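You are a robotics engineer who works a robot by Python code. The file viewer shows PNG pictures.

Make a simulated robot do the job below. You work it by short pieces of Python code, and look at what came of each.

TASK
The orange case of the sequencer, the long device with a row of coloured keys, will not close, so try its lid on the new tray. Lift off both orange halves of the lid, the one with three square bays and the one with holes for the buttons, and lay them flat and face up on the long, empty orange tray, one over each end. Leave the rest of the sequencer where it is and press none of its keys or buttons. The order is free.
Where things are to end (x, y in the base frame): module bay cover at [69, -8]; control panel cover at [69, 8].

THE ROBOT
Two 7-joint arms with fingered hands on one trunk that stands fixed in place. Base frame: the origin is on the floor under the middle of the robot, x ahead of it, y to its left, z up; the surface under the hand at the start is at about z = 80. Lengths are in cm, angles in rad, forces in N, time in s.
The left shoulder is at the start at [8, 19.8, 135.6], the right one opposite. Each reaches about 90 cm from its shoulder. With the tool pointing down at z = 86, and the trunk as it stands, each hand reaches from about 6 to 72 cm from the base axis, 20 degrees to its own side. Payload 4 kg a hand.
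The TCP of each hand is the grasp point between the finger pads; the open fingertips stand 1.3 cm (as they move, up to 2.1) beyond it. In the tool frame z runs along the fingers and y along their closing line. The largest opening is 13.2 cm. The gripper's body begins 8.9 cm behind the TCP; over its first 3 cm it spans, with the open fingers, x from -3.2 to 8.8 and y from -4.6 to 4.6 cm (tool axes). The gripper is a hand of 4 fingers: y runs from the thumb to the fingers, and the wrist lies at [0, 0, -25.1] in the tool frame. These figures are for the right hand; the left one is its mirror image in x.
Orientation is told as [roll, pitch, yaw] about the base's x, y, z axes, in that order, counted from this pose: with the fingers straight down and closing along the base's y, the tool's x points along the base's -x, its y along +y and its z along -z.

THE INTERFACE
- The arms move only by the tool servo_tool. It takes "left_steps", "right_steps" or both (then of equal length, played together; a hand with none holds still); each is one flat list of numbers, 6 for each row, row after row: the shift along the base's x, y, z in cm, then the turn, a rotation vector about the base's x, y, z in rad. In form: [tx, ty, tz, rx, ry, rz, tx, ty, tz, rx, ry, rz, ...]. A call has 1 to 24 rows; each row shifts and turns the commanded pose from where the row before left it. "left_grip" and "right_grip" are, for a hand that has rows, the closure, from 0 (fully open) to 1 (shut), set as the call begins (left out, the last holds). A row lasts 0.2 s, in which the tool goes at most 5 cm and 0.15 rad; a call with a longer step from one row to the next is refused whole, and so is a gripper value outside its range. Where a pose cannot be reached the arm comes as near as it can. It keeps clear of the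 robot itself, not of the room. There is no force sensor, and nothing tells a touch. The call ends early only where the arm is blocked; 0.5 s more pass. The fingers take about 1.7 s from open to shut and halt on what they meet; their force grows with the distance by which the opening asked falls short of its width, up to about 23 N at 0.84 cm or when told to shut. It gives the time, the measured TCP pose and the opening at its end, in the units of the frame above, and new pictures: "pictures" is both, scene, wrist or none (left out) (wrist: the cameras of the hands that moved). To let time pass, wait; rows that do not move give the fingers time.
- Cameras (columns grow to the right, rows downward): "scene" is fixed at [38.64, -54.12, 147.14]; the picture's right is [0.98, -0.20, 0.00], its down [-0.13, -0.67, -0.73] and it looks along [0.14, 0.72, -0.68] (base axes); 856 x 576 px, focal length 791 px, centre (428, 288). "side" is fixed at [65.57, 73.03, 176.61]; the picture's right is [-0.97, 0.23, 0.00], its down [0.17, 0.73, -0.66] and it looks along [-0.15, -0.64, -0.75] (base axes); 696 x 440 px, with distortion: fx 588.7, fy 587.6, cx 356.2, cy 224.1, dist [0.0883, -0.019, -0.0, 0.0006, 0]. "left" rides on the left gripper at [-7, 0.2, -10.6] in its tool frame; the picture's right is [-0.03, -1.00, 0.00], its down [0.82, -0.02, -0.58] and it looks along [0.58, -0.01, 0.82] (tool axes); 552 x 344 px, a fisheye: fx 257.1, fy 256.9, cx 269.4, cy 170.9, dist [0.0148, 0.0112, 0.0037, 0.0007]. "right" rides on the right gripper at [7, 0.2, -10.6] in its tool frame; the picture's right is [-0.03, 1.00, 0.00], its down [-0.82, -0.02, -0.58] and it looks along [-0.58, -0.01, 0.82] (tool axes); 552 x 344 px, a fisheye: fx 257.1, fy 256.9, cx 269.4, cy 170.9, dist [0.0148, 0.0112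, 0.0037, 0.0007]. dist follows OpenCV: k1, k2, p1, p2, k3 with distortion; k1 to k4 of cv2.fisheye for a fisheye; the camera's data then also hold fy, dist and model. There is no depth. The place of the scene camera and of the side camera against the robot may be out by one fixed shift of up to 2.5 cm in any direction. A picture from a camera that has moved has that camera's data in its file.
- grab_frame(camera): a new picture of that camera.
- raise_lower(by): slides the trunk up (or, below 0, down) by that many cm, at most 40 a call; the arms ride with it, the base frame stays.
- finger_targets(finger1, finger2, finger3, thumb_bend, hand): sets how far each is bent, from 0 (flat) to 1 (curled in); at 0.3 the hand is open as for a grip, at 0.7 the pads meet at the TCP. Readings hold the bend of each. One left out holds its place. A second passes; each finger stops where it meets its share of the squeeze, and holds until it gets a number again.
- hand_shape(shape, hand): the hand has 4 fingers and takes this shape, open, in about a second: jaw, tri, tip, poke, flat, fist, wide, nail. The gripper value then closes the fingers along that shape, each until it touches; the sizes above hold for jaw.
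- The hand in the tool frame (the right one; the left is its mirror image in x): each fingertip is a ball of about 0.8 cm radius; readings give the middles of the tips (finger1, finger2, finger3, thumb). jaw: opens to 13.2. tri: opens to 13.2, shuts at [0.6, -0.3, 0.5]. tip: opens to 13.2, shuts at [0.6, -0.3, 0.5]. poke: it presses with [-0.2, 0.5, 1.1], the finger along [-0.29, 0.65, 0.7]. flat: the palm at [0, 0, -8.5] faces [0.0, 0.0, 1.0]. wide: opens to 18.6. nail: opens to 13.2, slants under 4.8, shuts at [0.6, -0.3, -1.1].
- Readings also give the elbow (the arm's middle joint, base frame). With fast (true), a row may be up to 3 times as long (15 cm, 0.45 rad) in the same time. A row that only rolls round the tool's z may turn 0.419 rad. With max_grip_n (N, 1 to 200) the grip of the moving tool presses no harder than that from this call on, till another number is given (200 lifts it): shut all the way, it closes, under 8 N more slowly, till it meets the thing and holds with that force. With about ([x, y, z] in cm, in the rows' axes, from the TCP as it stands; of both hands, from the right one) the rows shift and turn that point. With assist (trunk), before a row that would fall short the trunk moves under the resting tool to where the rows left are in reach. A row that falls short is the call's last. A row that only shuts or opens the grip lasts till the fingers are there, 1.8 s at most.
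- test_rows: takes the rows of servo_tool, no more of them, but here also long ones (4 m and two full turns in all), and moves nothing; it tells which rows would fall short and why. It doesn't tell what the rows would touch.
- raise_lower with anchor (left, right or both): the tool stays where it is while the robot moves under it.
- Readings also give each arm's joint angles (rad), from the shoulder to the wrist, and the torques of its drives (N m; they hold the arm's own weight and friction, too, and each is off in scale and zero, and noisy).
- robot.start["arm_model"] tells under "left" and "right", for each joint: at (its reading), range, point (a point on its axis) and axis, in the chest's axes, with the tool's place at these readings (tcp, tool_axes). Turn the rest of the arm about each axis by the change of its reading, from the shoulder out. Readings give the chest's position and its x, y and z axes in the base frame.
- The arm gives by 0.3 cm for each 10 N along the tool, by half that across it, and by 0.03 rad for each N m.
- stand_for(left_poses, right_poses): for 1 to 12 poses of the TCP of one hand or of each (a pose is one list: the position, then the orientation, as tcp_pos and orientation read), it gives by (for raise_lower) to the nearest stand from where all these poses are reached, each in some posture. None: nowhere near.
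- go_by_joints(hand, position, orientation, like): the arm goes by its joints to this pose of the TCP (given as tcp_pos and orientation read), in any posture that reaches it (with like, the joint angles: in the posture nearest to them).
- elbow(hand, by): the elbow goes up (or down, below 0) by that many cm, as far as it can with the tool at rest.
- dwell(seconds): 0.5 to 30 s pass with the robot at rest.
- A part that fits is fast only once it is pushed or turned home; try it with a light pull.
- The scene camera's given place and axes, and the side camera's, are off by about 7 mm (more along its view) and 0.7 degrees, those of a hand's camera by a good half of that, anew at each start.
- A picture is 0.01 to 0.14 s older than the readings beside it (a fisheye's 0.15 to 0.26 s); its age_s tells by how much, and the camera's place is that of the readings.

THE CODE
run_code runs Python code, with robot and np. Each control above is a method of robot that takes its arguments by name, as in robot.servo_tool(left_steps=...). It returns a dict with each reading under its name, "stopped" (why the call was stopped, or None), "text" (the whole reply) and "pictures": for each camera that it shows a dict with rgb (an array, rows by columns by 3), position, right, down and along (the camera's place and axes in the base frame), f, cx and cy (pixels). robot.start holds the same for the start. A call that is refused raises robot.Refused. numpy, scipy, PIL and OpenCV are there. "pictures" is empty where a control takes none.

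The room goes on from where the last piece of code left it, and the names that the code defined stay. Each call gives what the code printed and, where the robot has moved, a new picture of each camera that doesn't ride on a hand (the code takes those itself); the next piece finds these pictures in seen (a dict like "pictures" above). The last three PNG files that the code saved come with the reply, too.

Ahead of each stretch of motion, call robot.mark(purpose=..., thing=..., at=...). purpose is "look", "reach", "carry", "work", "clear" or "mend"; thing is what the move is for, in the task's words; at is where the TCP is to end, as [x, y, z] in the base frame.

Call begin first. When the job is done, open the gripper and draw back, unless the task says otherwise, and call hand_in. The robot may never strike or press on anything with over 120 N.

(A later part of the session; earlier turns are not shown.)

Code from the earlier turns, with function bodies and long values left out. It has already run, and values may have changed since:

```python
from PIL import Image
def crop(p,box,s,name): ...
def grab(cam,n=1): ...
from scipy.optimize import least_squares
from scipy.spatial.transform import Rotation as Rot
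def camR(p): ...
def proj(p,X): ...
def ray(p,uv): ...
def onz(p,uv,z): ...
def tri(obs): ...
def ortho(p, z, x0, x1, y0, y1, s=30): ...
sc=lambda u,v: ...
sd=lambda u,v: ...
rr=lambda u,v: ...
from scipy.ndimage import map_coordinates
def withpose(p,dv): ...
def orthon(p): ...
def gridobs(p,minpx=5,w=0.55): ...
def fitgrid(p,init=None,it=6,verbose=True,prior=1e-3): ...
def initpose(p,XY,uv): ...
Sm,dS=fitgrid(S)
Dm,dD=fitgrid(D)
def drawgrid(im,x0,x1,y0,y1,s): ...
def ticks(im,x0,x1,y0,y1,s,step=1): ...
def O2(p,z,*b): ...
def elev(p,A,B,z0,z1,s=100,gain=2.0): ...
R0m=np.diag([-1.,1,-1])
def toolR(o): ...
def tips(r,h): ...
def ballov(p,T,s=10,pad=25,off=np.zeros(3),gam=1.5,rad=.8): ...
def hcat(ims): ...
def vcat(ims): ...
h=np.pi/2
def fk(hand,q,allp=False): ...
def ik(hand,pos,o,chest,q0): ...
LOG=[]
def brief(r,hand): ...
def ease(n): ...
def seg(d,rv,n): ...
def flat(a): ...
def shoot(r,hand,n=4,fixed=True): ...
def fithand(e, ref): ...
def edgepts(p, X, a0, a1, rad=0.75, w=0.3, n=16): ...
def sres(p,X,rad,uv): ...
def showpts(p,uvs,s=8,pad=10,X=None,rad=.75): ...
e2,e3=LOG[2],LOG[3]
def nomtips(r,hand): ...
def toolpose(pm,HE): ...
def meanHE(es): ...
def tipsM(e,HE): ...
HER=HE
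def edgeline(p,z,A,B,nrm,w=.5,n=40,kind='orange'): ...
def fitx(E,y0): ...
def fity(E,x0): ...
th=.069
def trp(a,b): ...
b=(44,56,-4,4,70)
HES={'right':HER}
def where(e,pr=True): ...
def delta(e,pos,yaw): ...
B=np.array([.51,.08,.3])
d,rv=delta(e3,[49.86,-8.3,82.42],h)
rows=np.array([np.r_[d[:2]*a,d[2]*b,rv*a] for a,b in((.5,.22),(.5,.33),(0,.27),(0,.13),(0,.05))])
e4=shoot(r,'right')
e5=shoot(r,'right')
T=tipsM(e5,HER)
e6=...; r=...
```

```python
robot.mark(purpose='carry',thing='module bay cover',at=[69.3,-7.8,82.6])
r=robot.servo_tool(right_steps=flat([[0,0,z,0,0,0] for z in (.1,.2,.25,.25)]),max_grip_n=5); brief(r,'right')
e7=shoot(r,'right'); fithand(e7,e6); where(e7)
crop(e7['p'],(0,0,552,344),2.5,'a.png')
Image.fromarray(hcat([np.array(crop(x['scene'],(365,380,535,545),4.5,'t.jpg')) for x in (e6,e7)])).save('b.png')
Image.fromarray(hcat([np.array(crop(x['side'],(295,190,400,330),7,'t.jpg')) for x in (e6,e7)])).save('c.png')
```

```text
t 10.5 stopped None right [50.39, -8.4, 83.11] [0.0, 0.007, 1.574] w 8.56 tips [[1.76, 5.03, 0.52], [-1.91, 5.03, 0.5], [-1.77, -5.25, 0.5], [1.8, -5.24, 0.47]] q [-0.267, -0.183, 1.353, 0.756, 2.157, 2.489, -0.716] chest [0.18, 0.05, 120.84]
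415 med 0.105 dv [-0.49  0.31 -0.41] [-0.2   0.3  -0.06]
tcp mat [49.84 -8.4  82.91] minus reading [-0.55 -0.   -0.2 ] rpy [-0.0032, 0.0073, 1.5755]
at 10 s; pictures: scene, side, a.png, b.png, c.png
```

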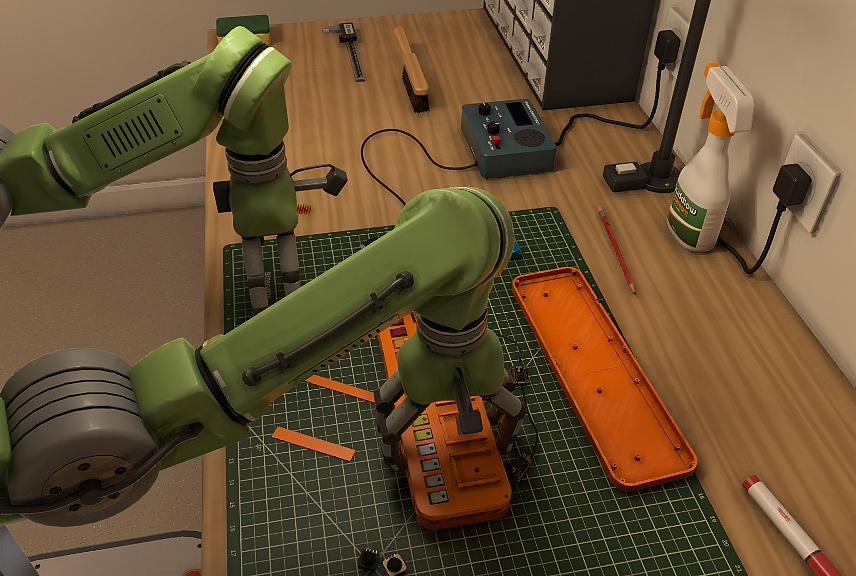

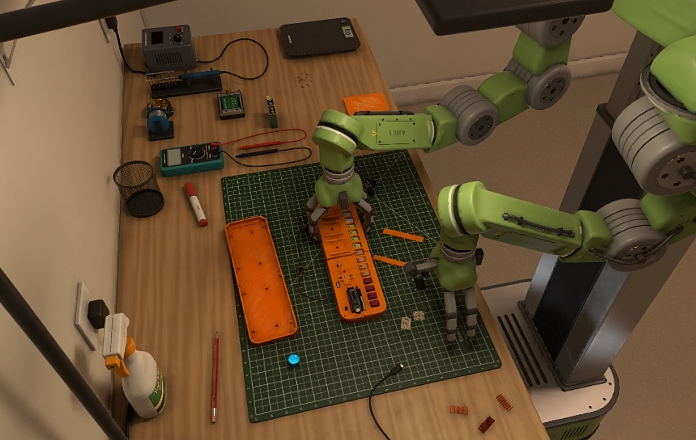

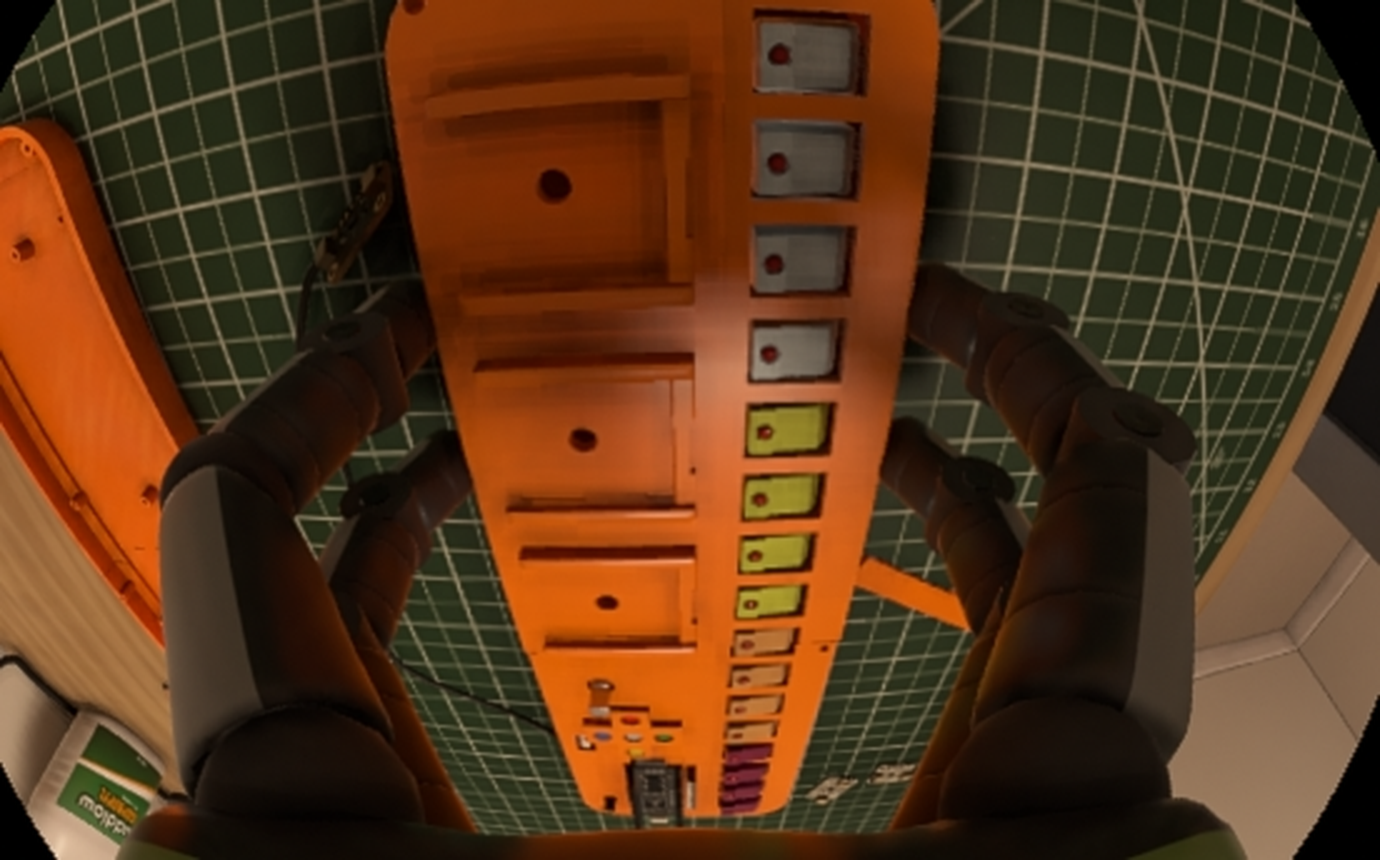

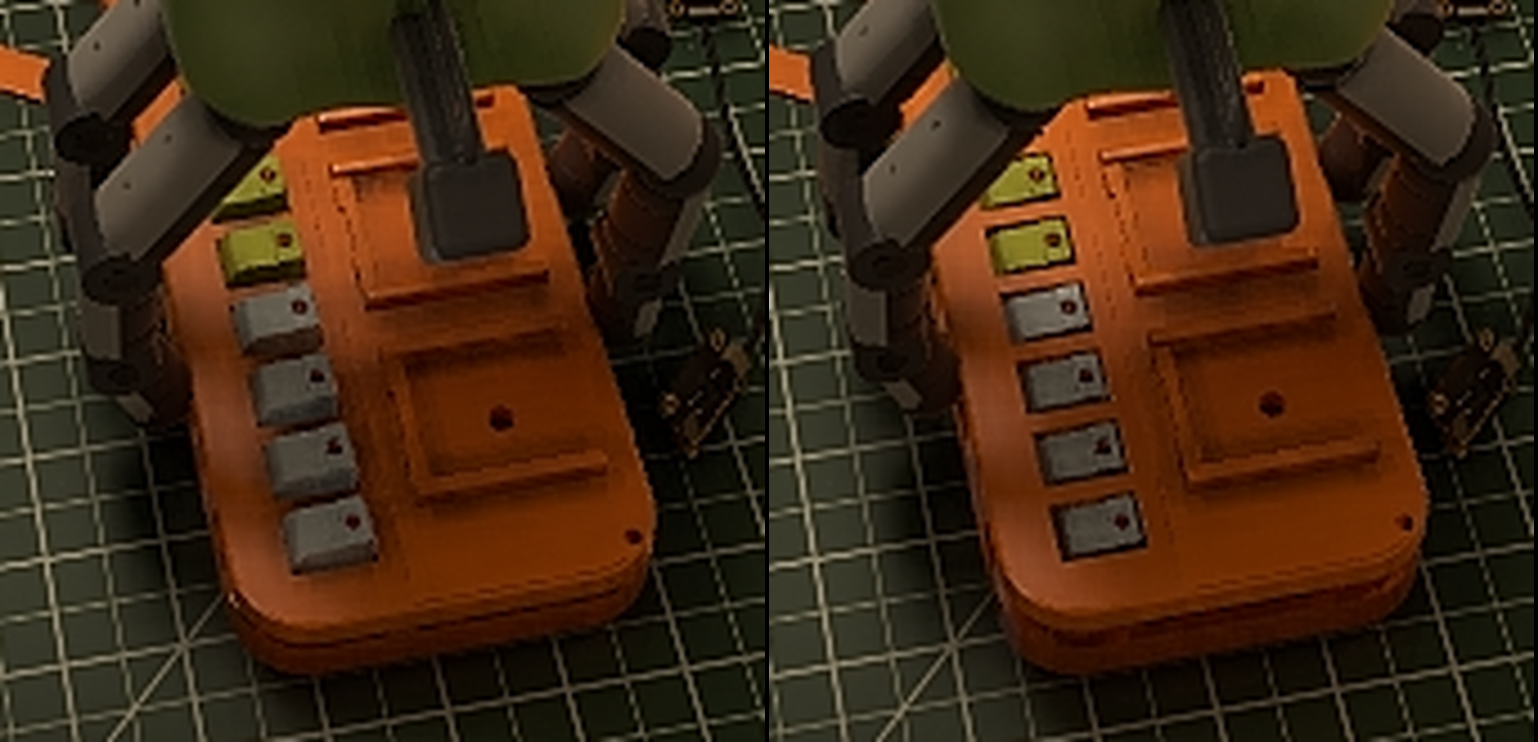

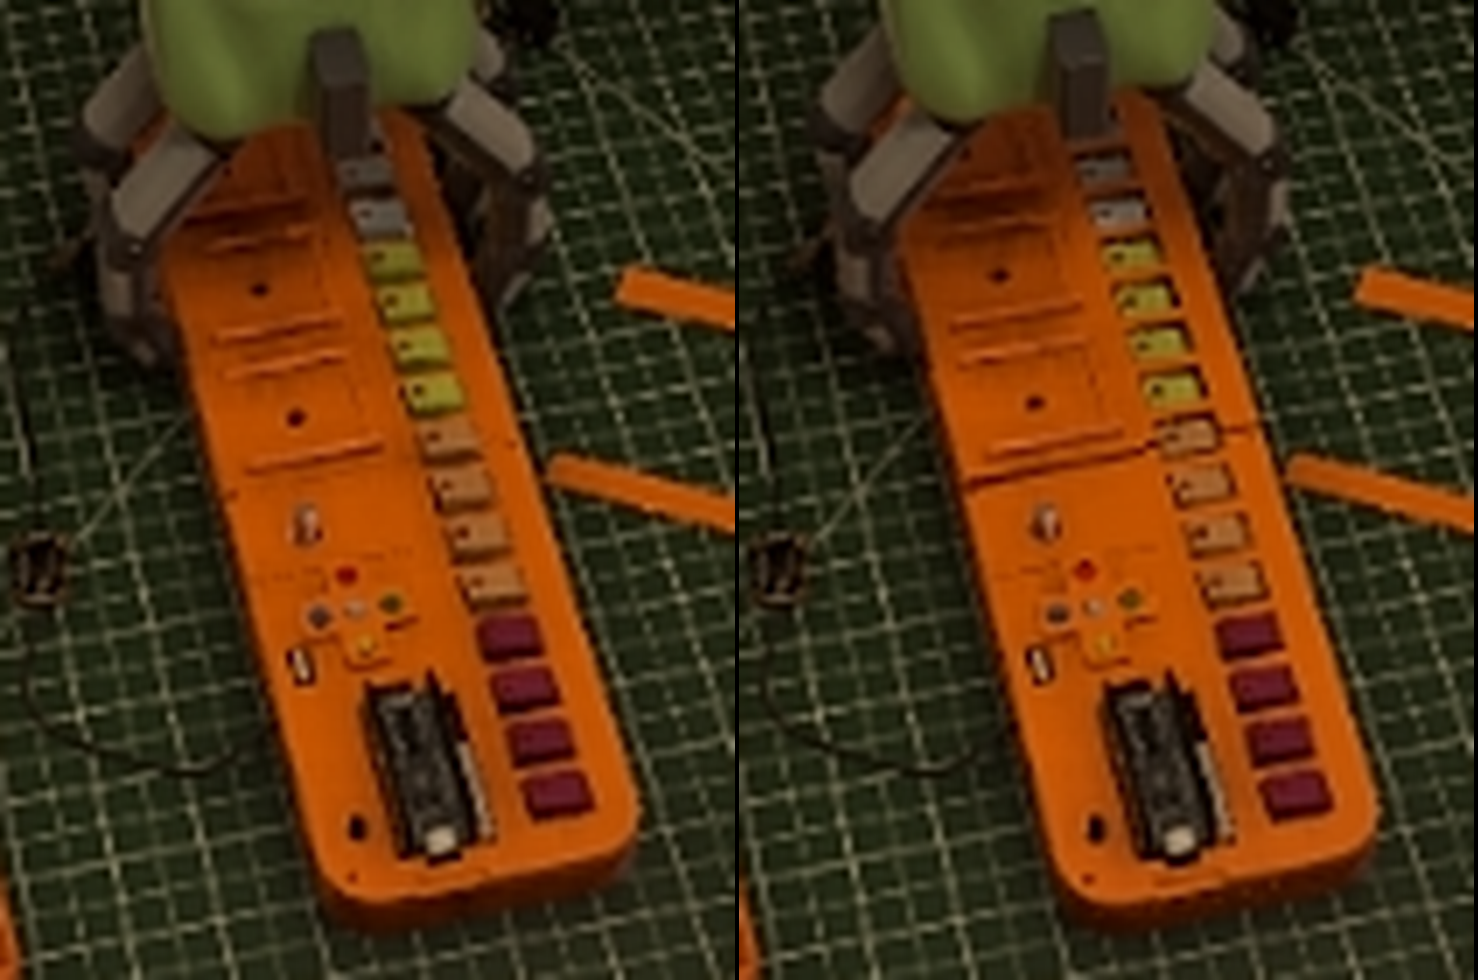

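```python
def gm(im,g=1.3): return (255*(np.array(im)/255.)**(1/g)).astype(np.uint8)
for e in (e7,):
    e['p2']=grab('right',10); e['side2']=dict(Dm,rgb=grab('side',10)['rgb'])
Image.fromarray(vcat([gm(crop(x,(195,225,360,335),8,'t.jpg')) for x in (e6['p'],e7['p2'])])).save('a.png')
Image.fromarray(hcat([gm(crop(x,(318,245,392,328),10,'t.jpg')) for x in (e6['side'],e7['side2'])])).save('b.png')
b=(44,56,-4,16,40)
Image.fromarray(vcat([hcat([O2(x['pm'],82.3,*b),O2(x['side'],82.3,*b)]) for x in (e6,e7)])).save('c.png')
```

```text
at 10 s; pictures: a.png, b.png, c.png
```

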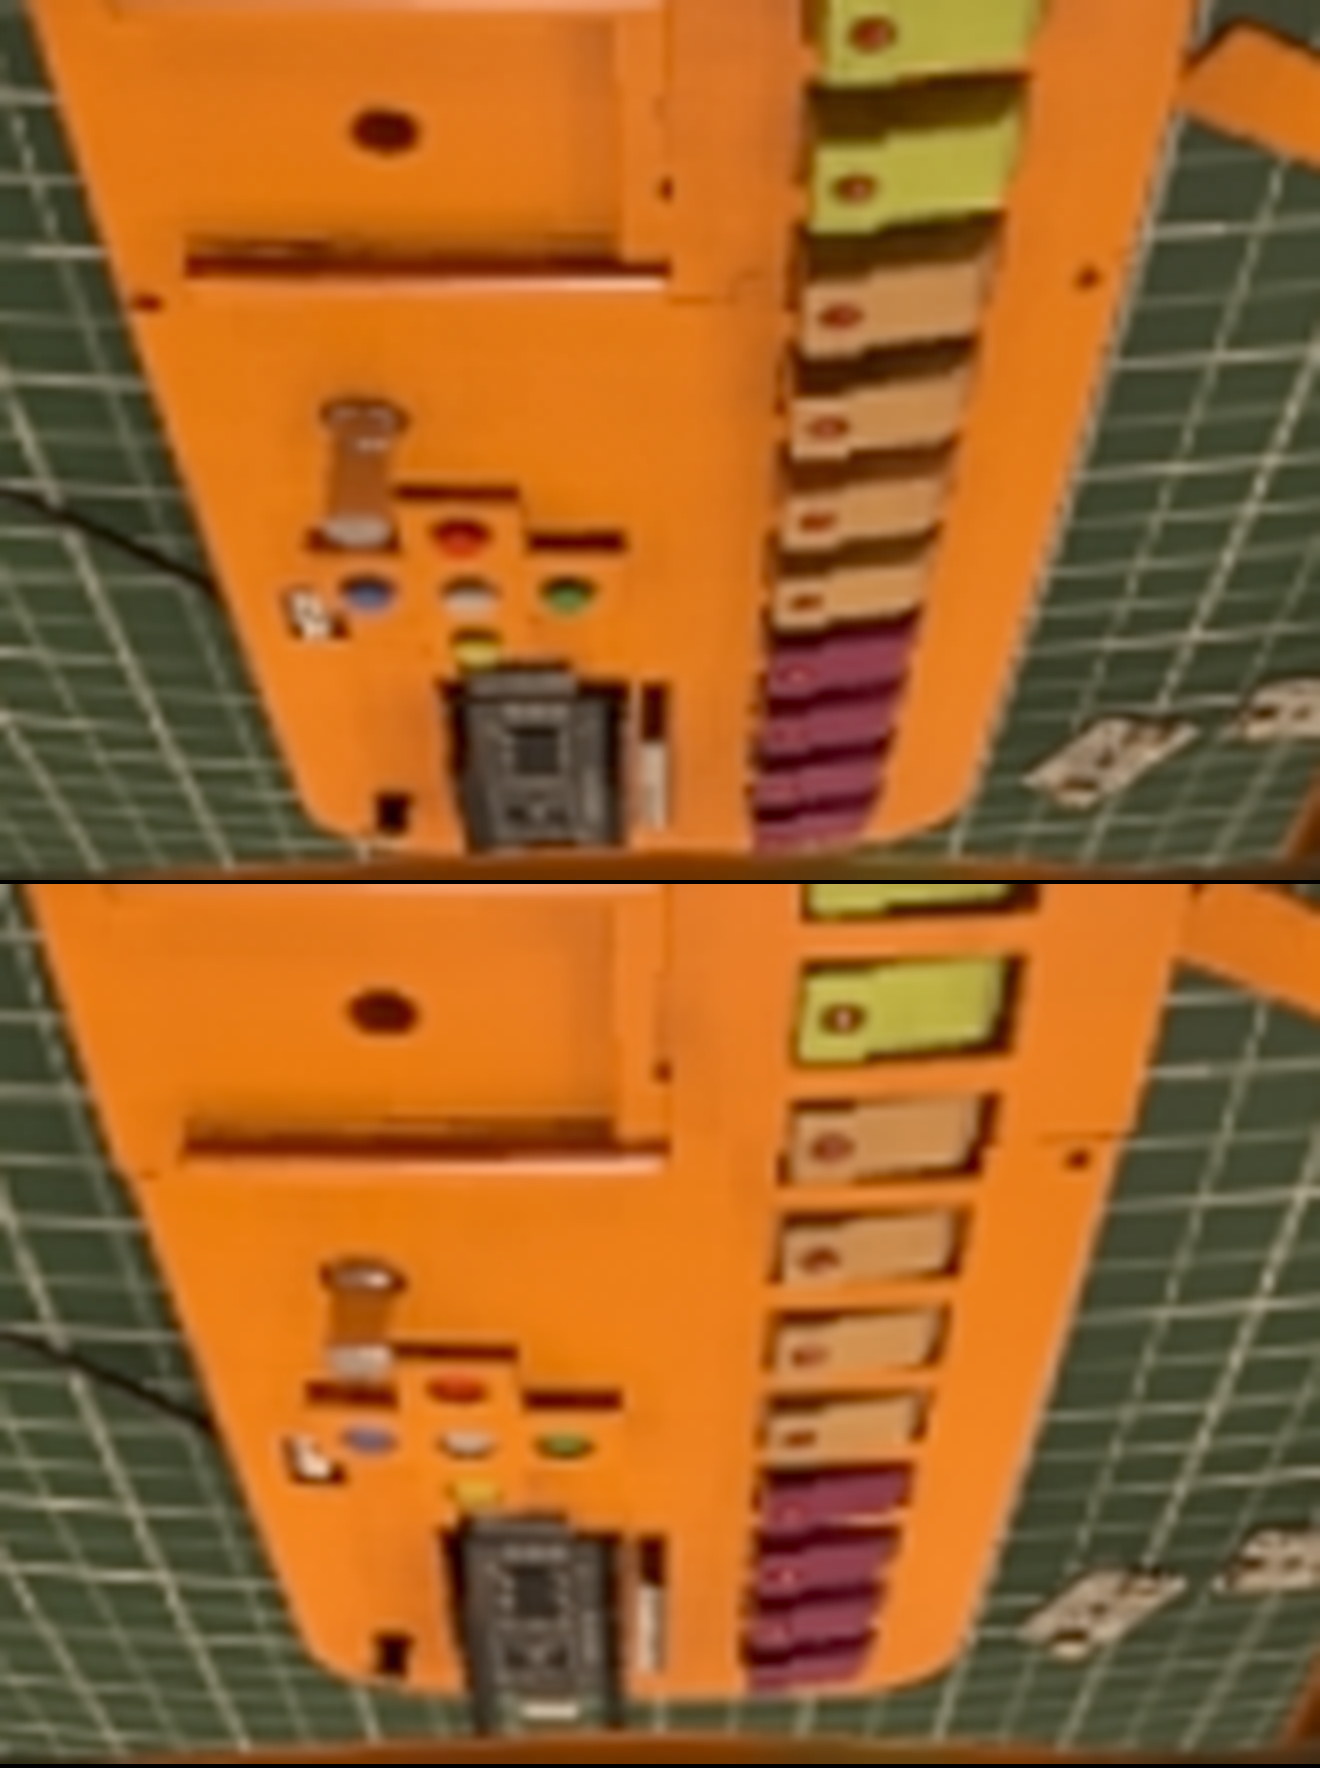

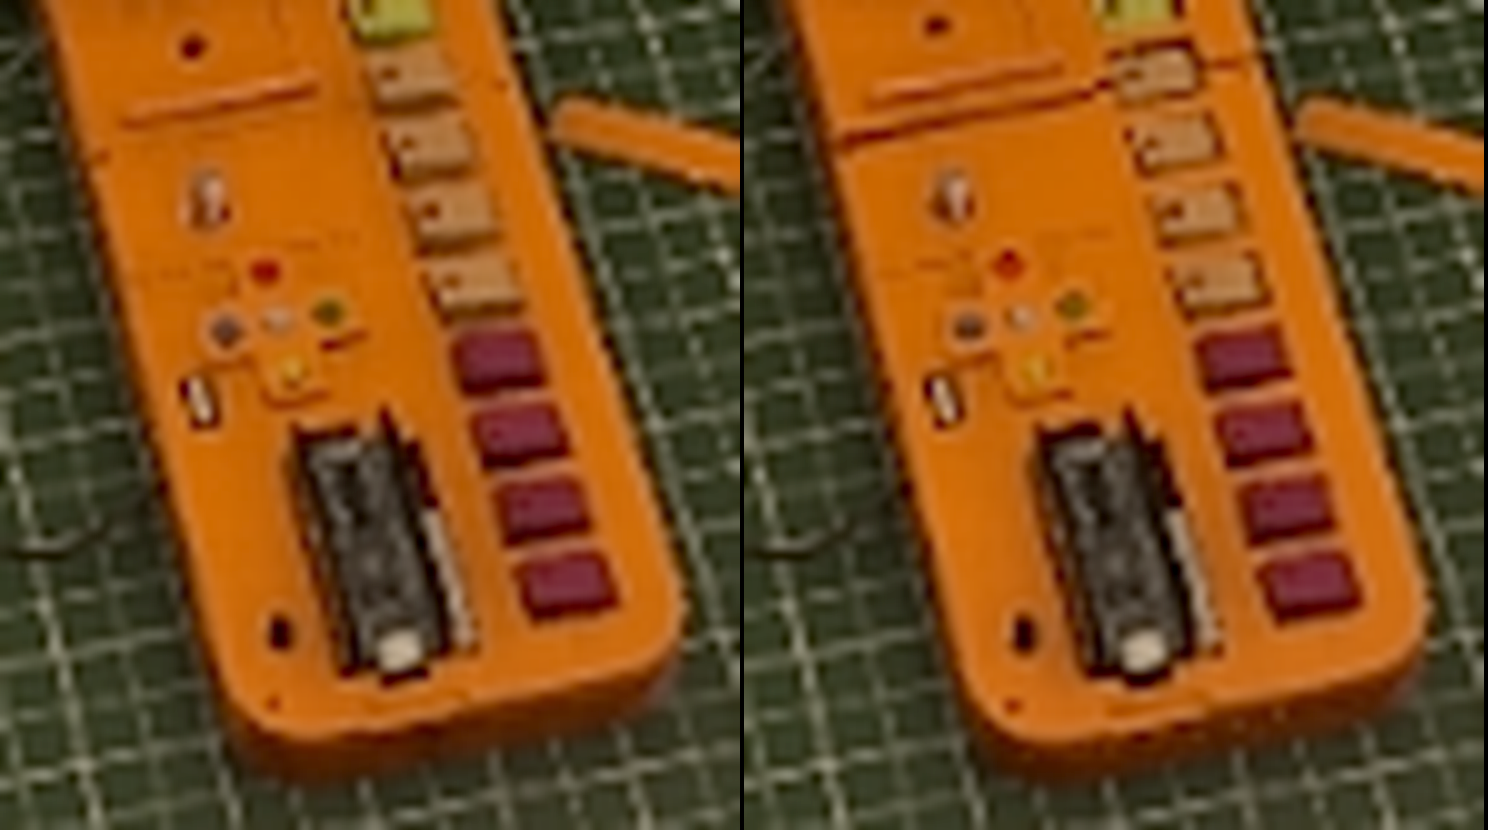

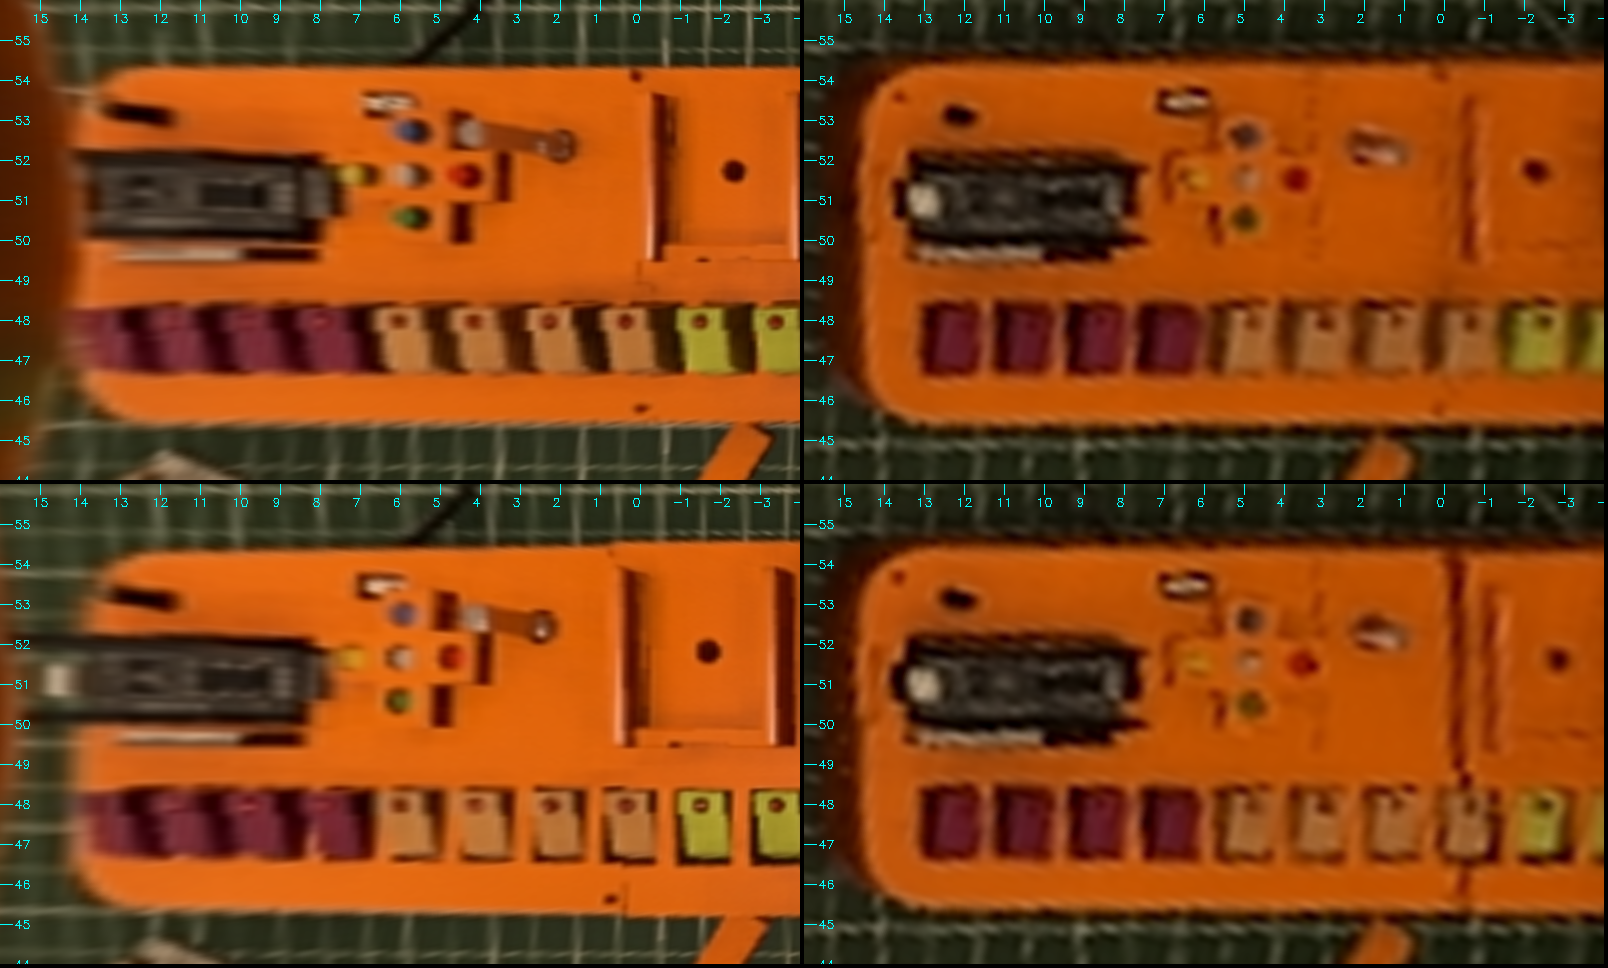

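```python
ap=lambda u,v:(195+u/8-.5,225+v/8-.5)
F=[('screw near',(1088,278),(1078,275),82.25),('red bar',(457,493),(455,467),82.4),('green bar',(578,543),(572,517),82.4),('blue bar',(353,543),(352,510),82.4),('shaft ring',(364,417),(362,395),82.3),('slot',(393,812),(393,770),82.3),('bay hole',(385,131),(383,128),82.3),('key led',(840,316),(831,263),82.85)]
for n,a,b_,z in F:
    X=onz(e6['pm'],ap(*a),z)[0]
    s=least_squares(lambda d:proj(e7['pm'],X+[d[0],0,d[1]])[0]-ap(*b_),[0,0]).x
    print(n,X,'dx,dz',s)
lp=np.array(r['left_tcp_pos']); print(lp,r['left_orientation'])
for yy in (7.3,8.0):
    print(robot.test_rows(left_steps=flat([np.r_[4,1,4,0,0,.4],np.r_[np.array([50.37,yy,88])-lp-[4,1,4],0,0,h-.4],[0,0,-5,0,0,0]]))['text'])
print(robot.test_rows(left_steps=flat([np.r_[4,1,4,0,0,.4],np.r_[np.array([50.37,7.6,88])-lp-[4,1,4],0,0,h-.4],[0,0,-5,0,0,0],[0,0,4,0,0,0],[17.8,.8,0,0,0,.076],[0,0,-4.3,0,0,0]]),right_steps=flat([[0]*6]*3+[[0,0,4,0,0,0],[18.9,.5,0,0,0,.076],[0,0,-4.6,0,0,0]]))['text'])
```

```text
screw near [45.77  0.03 82.25] dx,dz [0.03 0.53]
red bar [51.55  3.22 82.4 ] dx,dz [0.   0.28]
green bar [50.4   4.29 82.4 ] dx,dz [0.03 0.27]
blue bar [52.71  4.31 82.4 ] dx,dz [0.01 0.19]
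shaft ring [52.34  1.94 82.3 ] dx,dz [0.01 0.33]
slot [53.13 12.43 82.3 ] dx,dz [ 0.01 -0.03]
bay hole [51.71 -2.37 82.3 ] dx,dz [-0.01  0.53]
key led [48.06 -0.46 82.85] dx,dz [-0.01  0.01]
[35.25 16.34 85.2 ] [0.001, 0.002, -0.001]
left hand would fall short: row 1, 2 (row 1: joint 3, 6 at its end (1 is at the shoulder); short by 3.8 cm and 0.262 rad; another posture of the arm reaches the last pose; with assist the robot looks for a place from which the rows are in reach)
left fingertips at the last pose, as now bent (base frame): [[42.9, 9.1, 82.5], [42.9, 5.5, 82.5], [57.7, 5.5, 82.5], [57.7, 9.1, 82.5]]
left hand would fall short: row 1, 2 (row 1: joint 3, 6 at its end (1 is at the shoulder); short by 3.8 cm and 0.262 rad; another posture of the arm reaches the last pose; with assist the robot looks for a place from which the rows are in reach)
left fingertips at the last pose, as now bent (base frame): [[42.9, 9.8, 82.5], [42.9, 6.2, 82.5], [57.7, 6.2, 82.5], [57.7, 9.8, 82.5]]
left hand would fall short: row 1, 2 (row 1: joint 3, 6 at its end (1 is at the shoulder); short by 3.8 cm and 0.262 rad; another posture of the arm reaches the last pose; with assist the robot looks for a place from which the rows are in reach)
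left fingertips at the last pose, as now bent (base frame): [[60.6, 9.6, 82.2], [60.8, 6.1, 82.2], [75.6, 7.2, 82.2], [75.3, 10.8, 82.2]]
right fingertips at the last pose, as now bent (base frame): [[64.4, -10.0, 82.1], [64.1, -6.4, 82.1], [74.3, -5.6, 82.2], [74.6, -9.2, 82.2]]
at 10 s; pictures: scene, side
```

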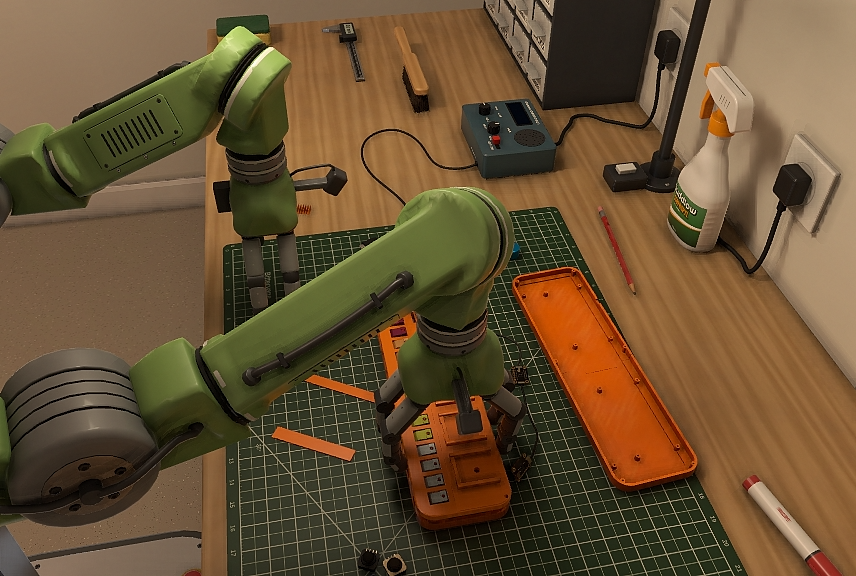

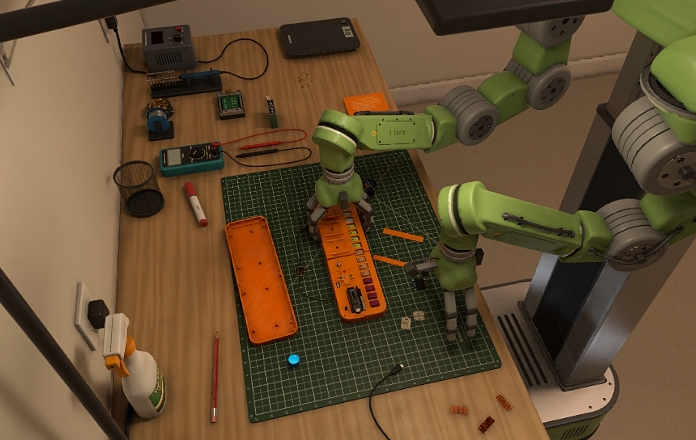

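```python
l1=shoot(r,'left'); fithand(l1,LOG[1])
RmL,Rs=meanHE([LOG[1],l1]); print([np.degrees(Rot.from_matrix(R.T@RmL).as_rotvec()) for R in Rs])
for e in (LOG[1],l1):
    Rt=toolR(e['r']['left_orientation']); print(Rt.T@(e['pm']['position']+np.array([.51,.08,.22])-e['r']['left_tcp_pos']))
HEL=(np.array([-7.5,.62,-11.25]),RmL)
Image.fromarray(ballov(l1['pm'],tipsM(l1,HEL),4,25,rad=.78)).save('a.png')
Image.fromarray(hcat([ballov(l1['scene'],tipsM(l1,HEL),10,18,rad=.78),ballov(l1['side'],tipsM(l1,HEL),12,12,rad=.78)])).save('b.png')
def lpath(zf,pw):
    s=np.cumsum(ease(12)); P=np.zeros((13,6)); d=np.array([50.37,7.65,zf])-[35.26,16.34,85.22]
    P[1:,0]=d[0]*s; P[1:,1]=d[1]*s**1.5; P[1:,2]=d[2]*np.minimum(1,s/pw); P[1:,5]=h*s
    return np.diff(P,axis=0)
for zf,pw in((87,.5),(87,.7),(87,1)):
    print(zf,pw,robot.test_rows(left_steps=flat(lpath(zf,pw)))['text'])
```

```text
463 med 0.082 dv [-0.05  0.35  0.46] [ 0.53  0.12 -0.08]
[array([ 0.  ,  0.02, -0.  ]), array([-0.  , -0.02,  0.  ])]
[ -7.49   0.64 -11.24]
[ -7.47   0.68 -11.24]
87 0.5 every row is in reach
left fingertips at the last pose, as now bent (base frame): [[42.8, 9.5, 86.5], [42.8, 5.9, 86.5], [57.6, 5.9, 86.5], [57.6, 9.5, 86.5]]
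87 0.7 every row is in reach
left fingertips at the last pose, as now bent (base frame): [[42.8, 9.5, 86.5], [42.8, 5.9, 86.5], [57.6, 5.9, 86.5], [57.6, 9.5, 86.5]]
87 1 every row is in reach
left fingertips at the last pose, as now bent (base frame): [[42.8, 9.5, 86.5], [42.8, 5.9, 86.5], [57.6, 5.9, 86.5], [57.6, 9.5, 86.5]]
at 10 s; pictures: scene, side, a.png, b.png
```

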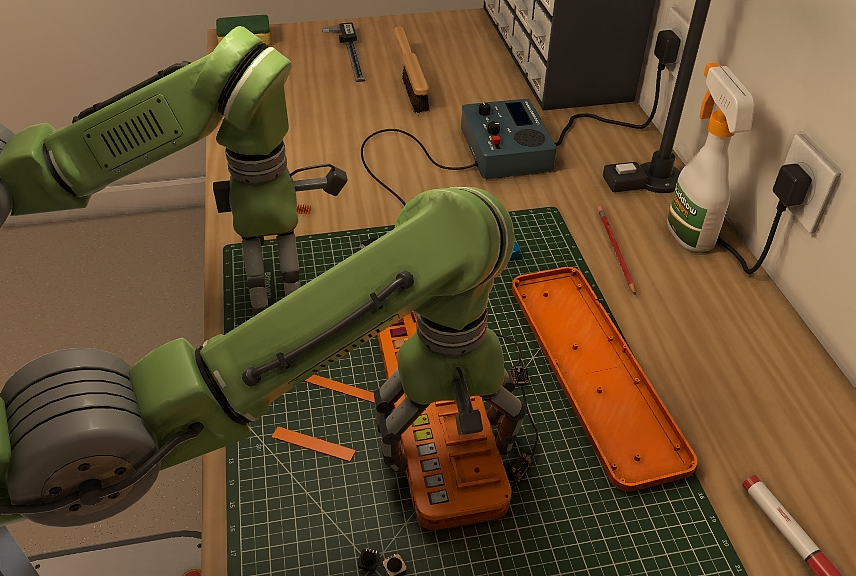

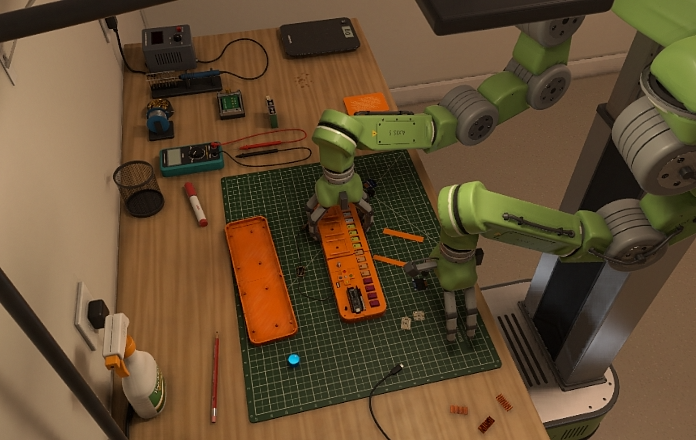

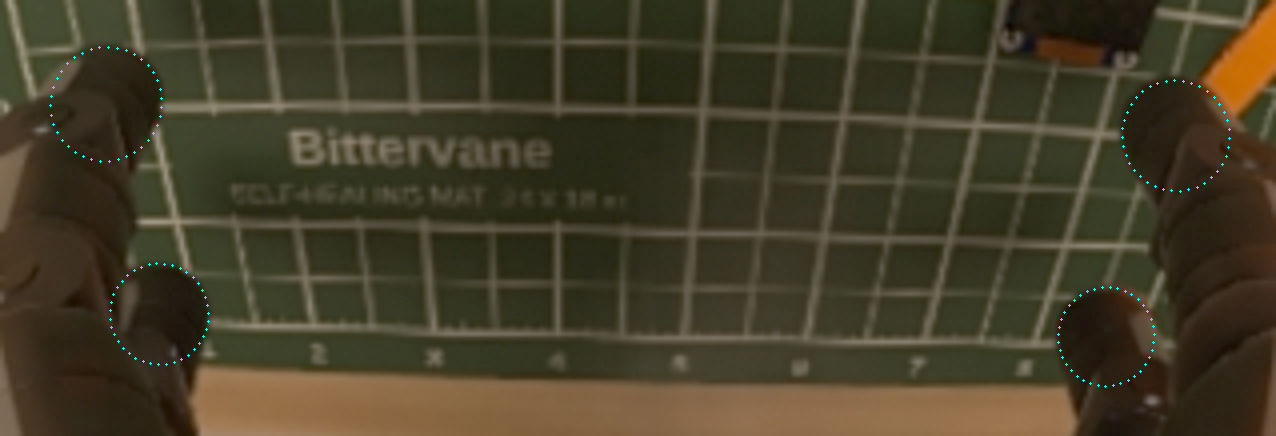

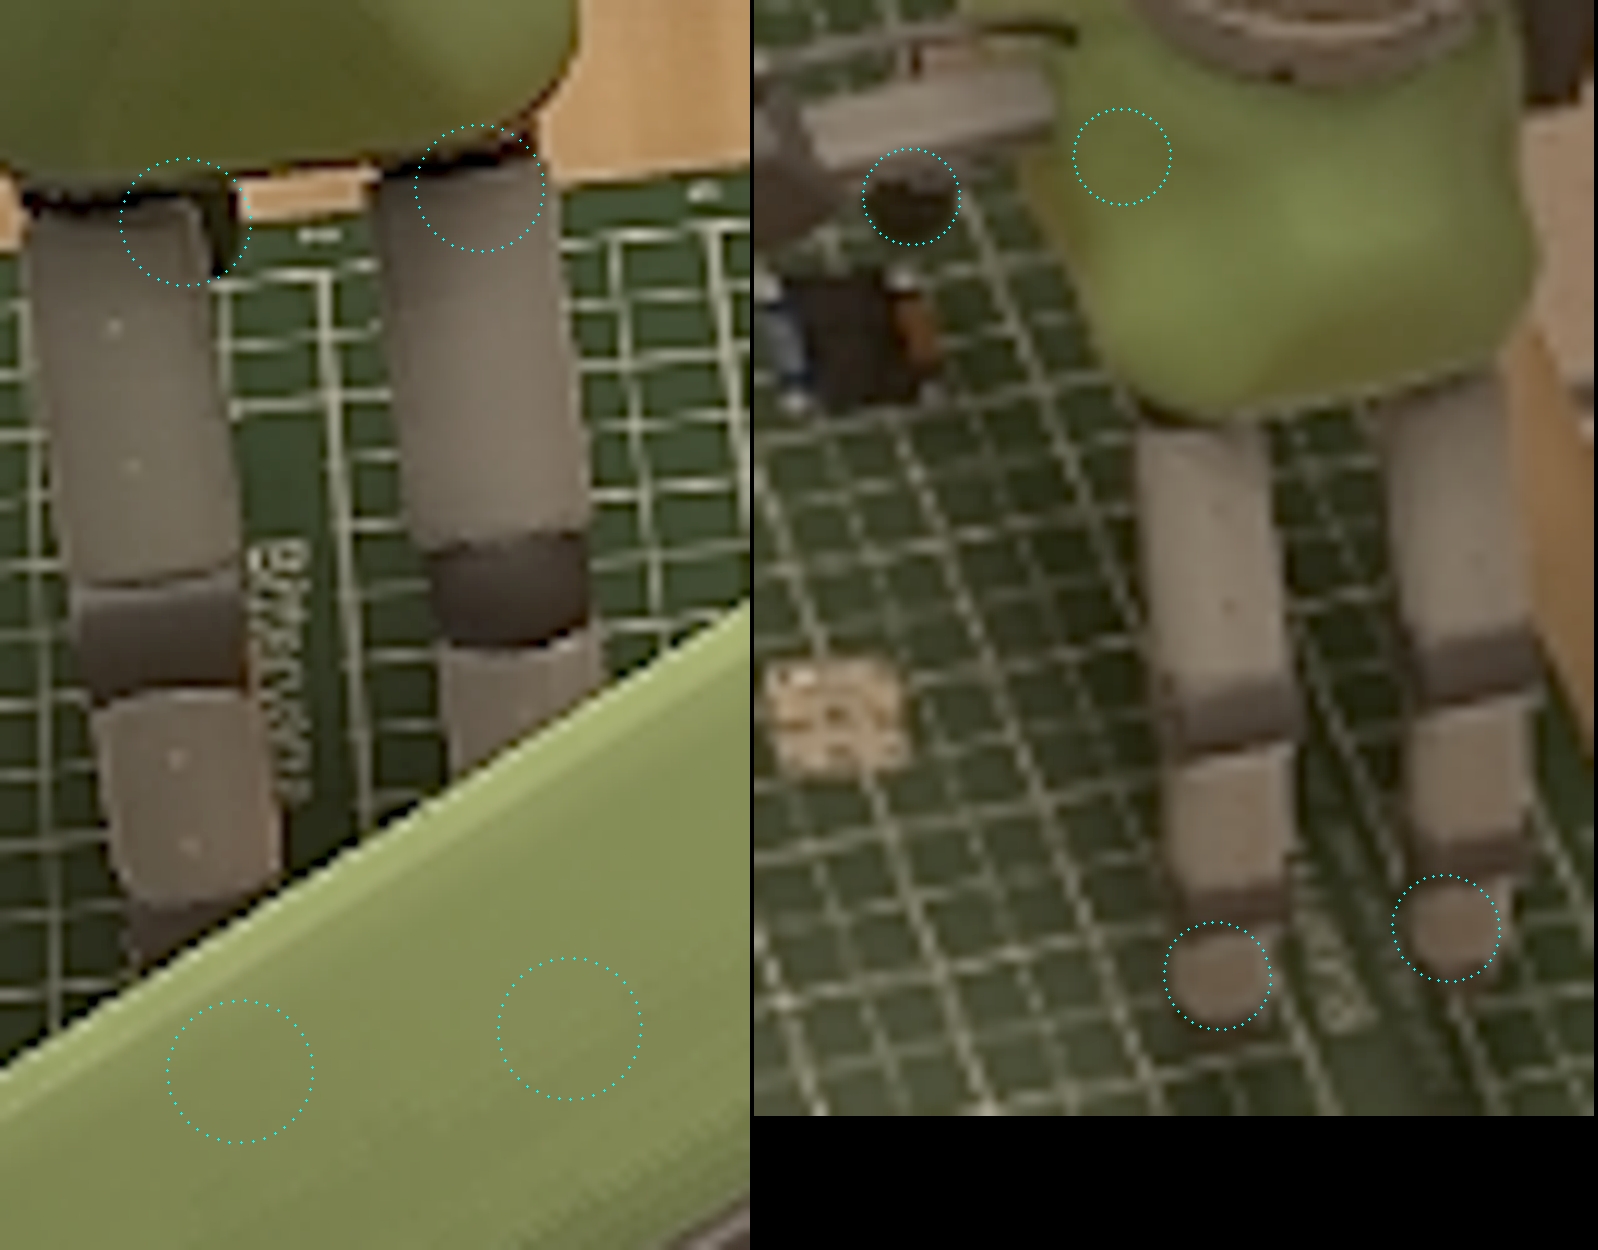

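```python
HES['left']=HEL
B=np.array([.51,.08,.22])
robot.mark(purpose='reach',thing='control panel cover',at=[50.37,7.65,82.8])
r=robot.servo_tool(left_steps=flat(lpath(87,.5)),left_grip=0.18); brief(r,'left'); brief(r,'right')
l2=shoot(r,'left'); fithand(l2,l1); where(l2); print(tipsM(l2,HEL))
e8=shoot(r,'right',fixed=False); fithand(e8,e7); where(e8)
crop(l2['p'],(0,0,552,344),2.5,'a.png'); crop(e8['p'],(0,0,552,344),2.5,'b.png')
Image.fromarray(ballov(l2['side'],tipsM(l2,HEL),12,22,rad=.78)).save('c.png')
```

```text
t 14.0 stopped None left [50.24, 7.68, 87.09] [0.002, -0.001, 1.567] w 10.63 tips [[-1.81, 6.22, 0.47], [1.85, 6.15, 0.55], [1.73, -6.19, 0.53], [-1.84, -6.15, 0.51]] q [-0.279, -0.136, 1.344, 0.815, 1.969, 2.726, -0.894] chest [0.34, 0.1, 121.54]
t 14.0 stopped None right [50.43, -8.39, 83.15] [-0.001, 0.007, 1.574] w 8.56 tips [[1.76, 5.03, 0.52], [-1.91, 5.03, 0.5], [-1.77, -5.25, 0.5], [1.8, -5.24, 0.47]] q [-0.269, -0.185, 1.333, 0.768, 2.169, 2.471, -0.702] chest [0.34, 0.1, 121.54]
467 med 0.085 dv [-0.92 -0.76  0.19] [-0.03  0.64  0.05]
tcp mat [49.81  6.39 86.72] minus reading [-0.43 -1.29 -0.37] rpy [0.0049, -0.0023, 1.5695]
[[43.63  8.2  86.25]
 [43.62  4.6  86.24]
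 [55.98  4.58 86.18]
 [55.98  8.18 86.19]]
391 med 0.114 dv [-0.5   0.29 -0.44] [-0.22  0.34 -0.06]
tcp mat [49.88 -8.42 82.92] minus reading [-0.55 -0.03 -0.23] rpy [-0.0027, 0.008, 1.5761]
at 14 s; pictures: scene, side, a.png, b.png, c.png
```

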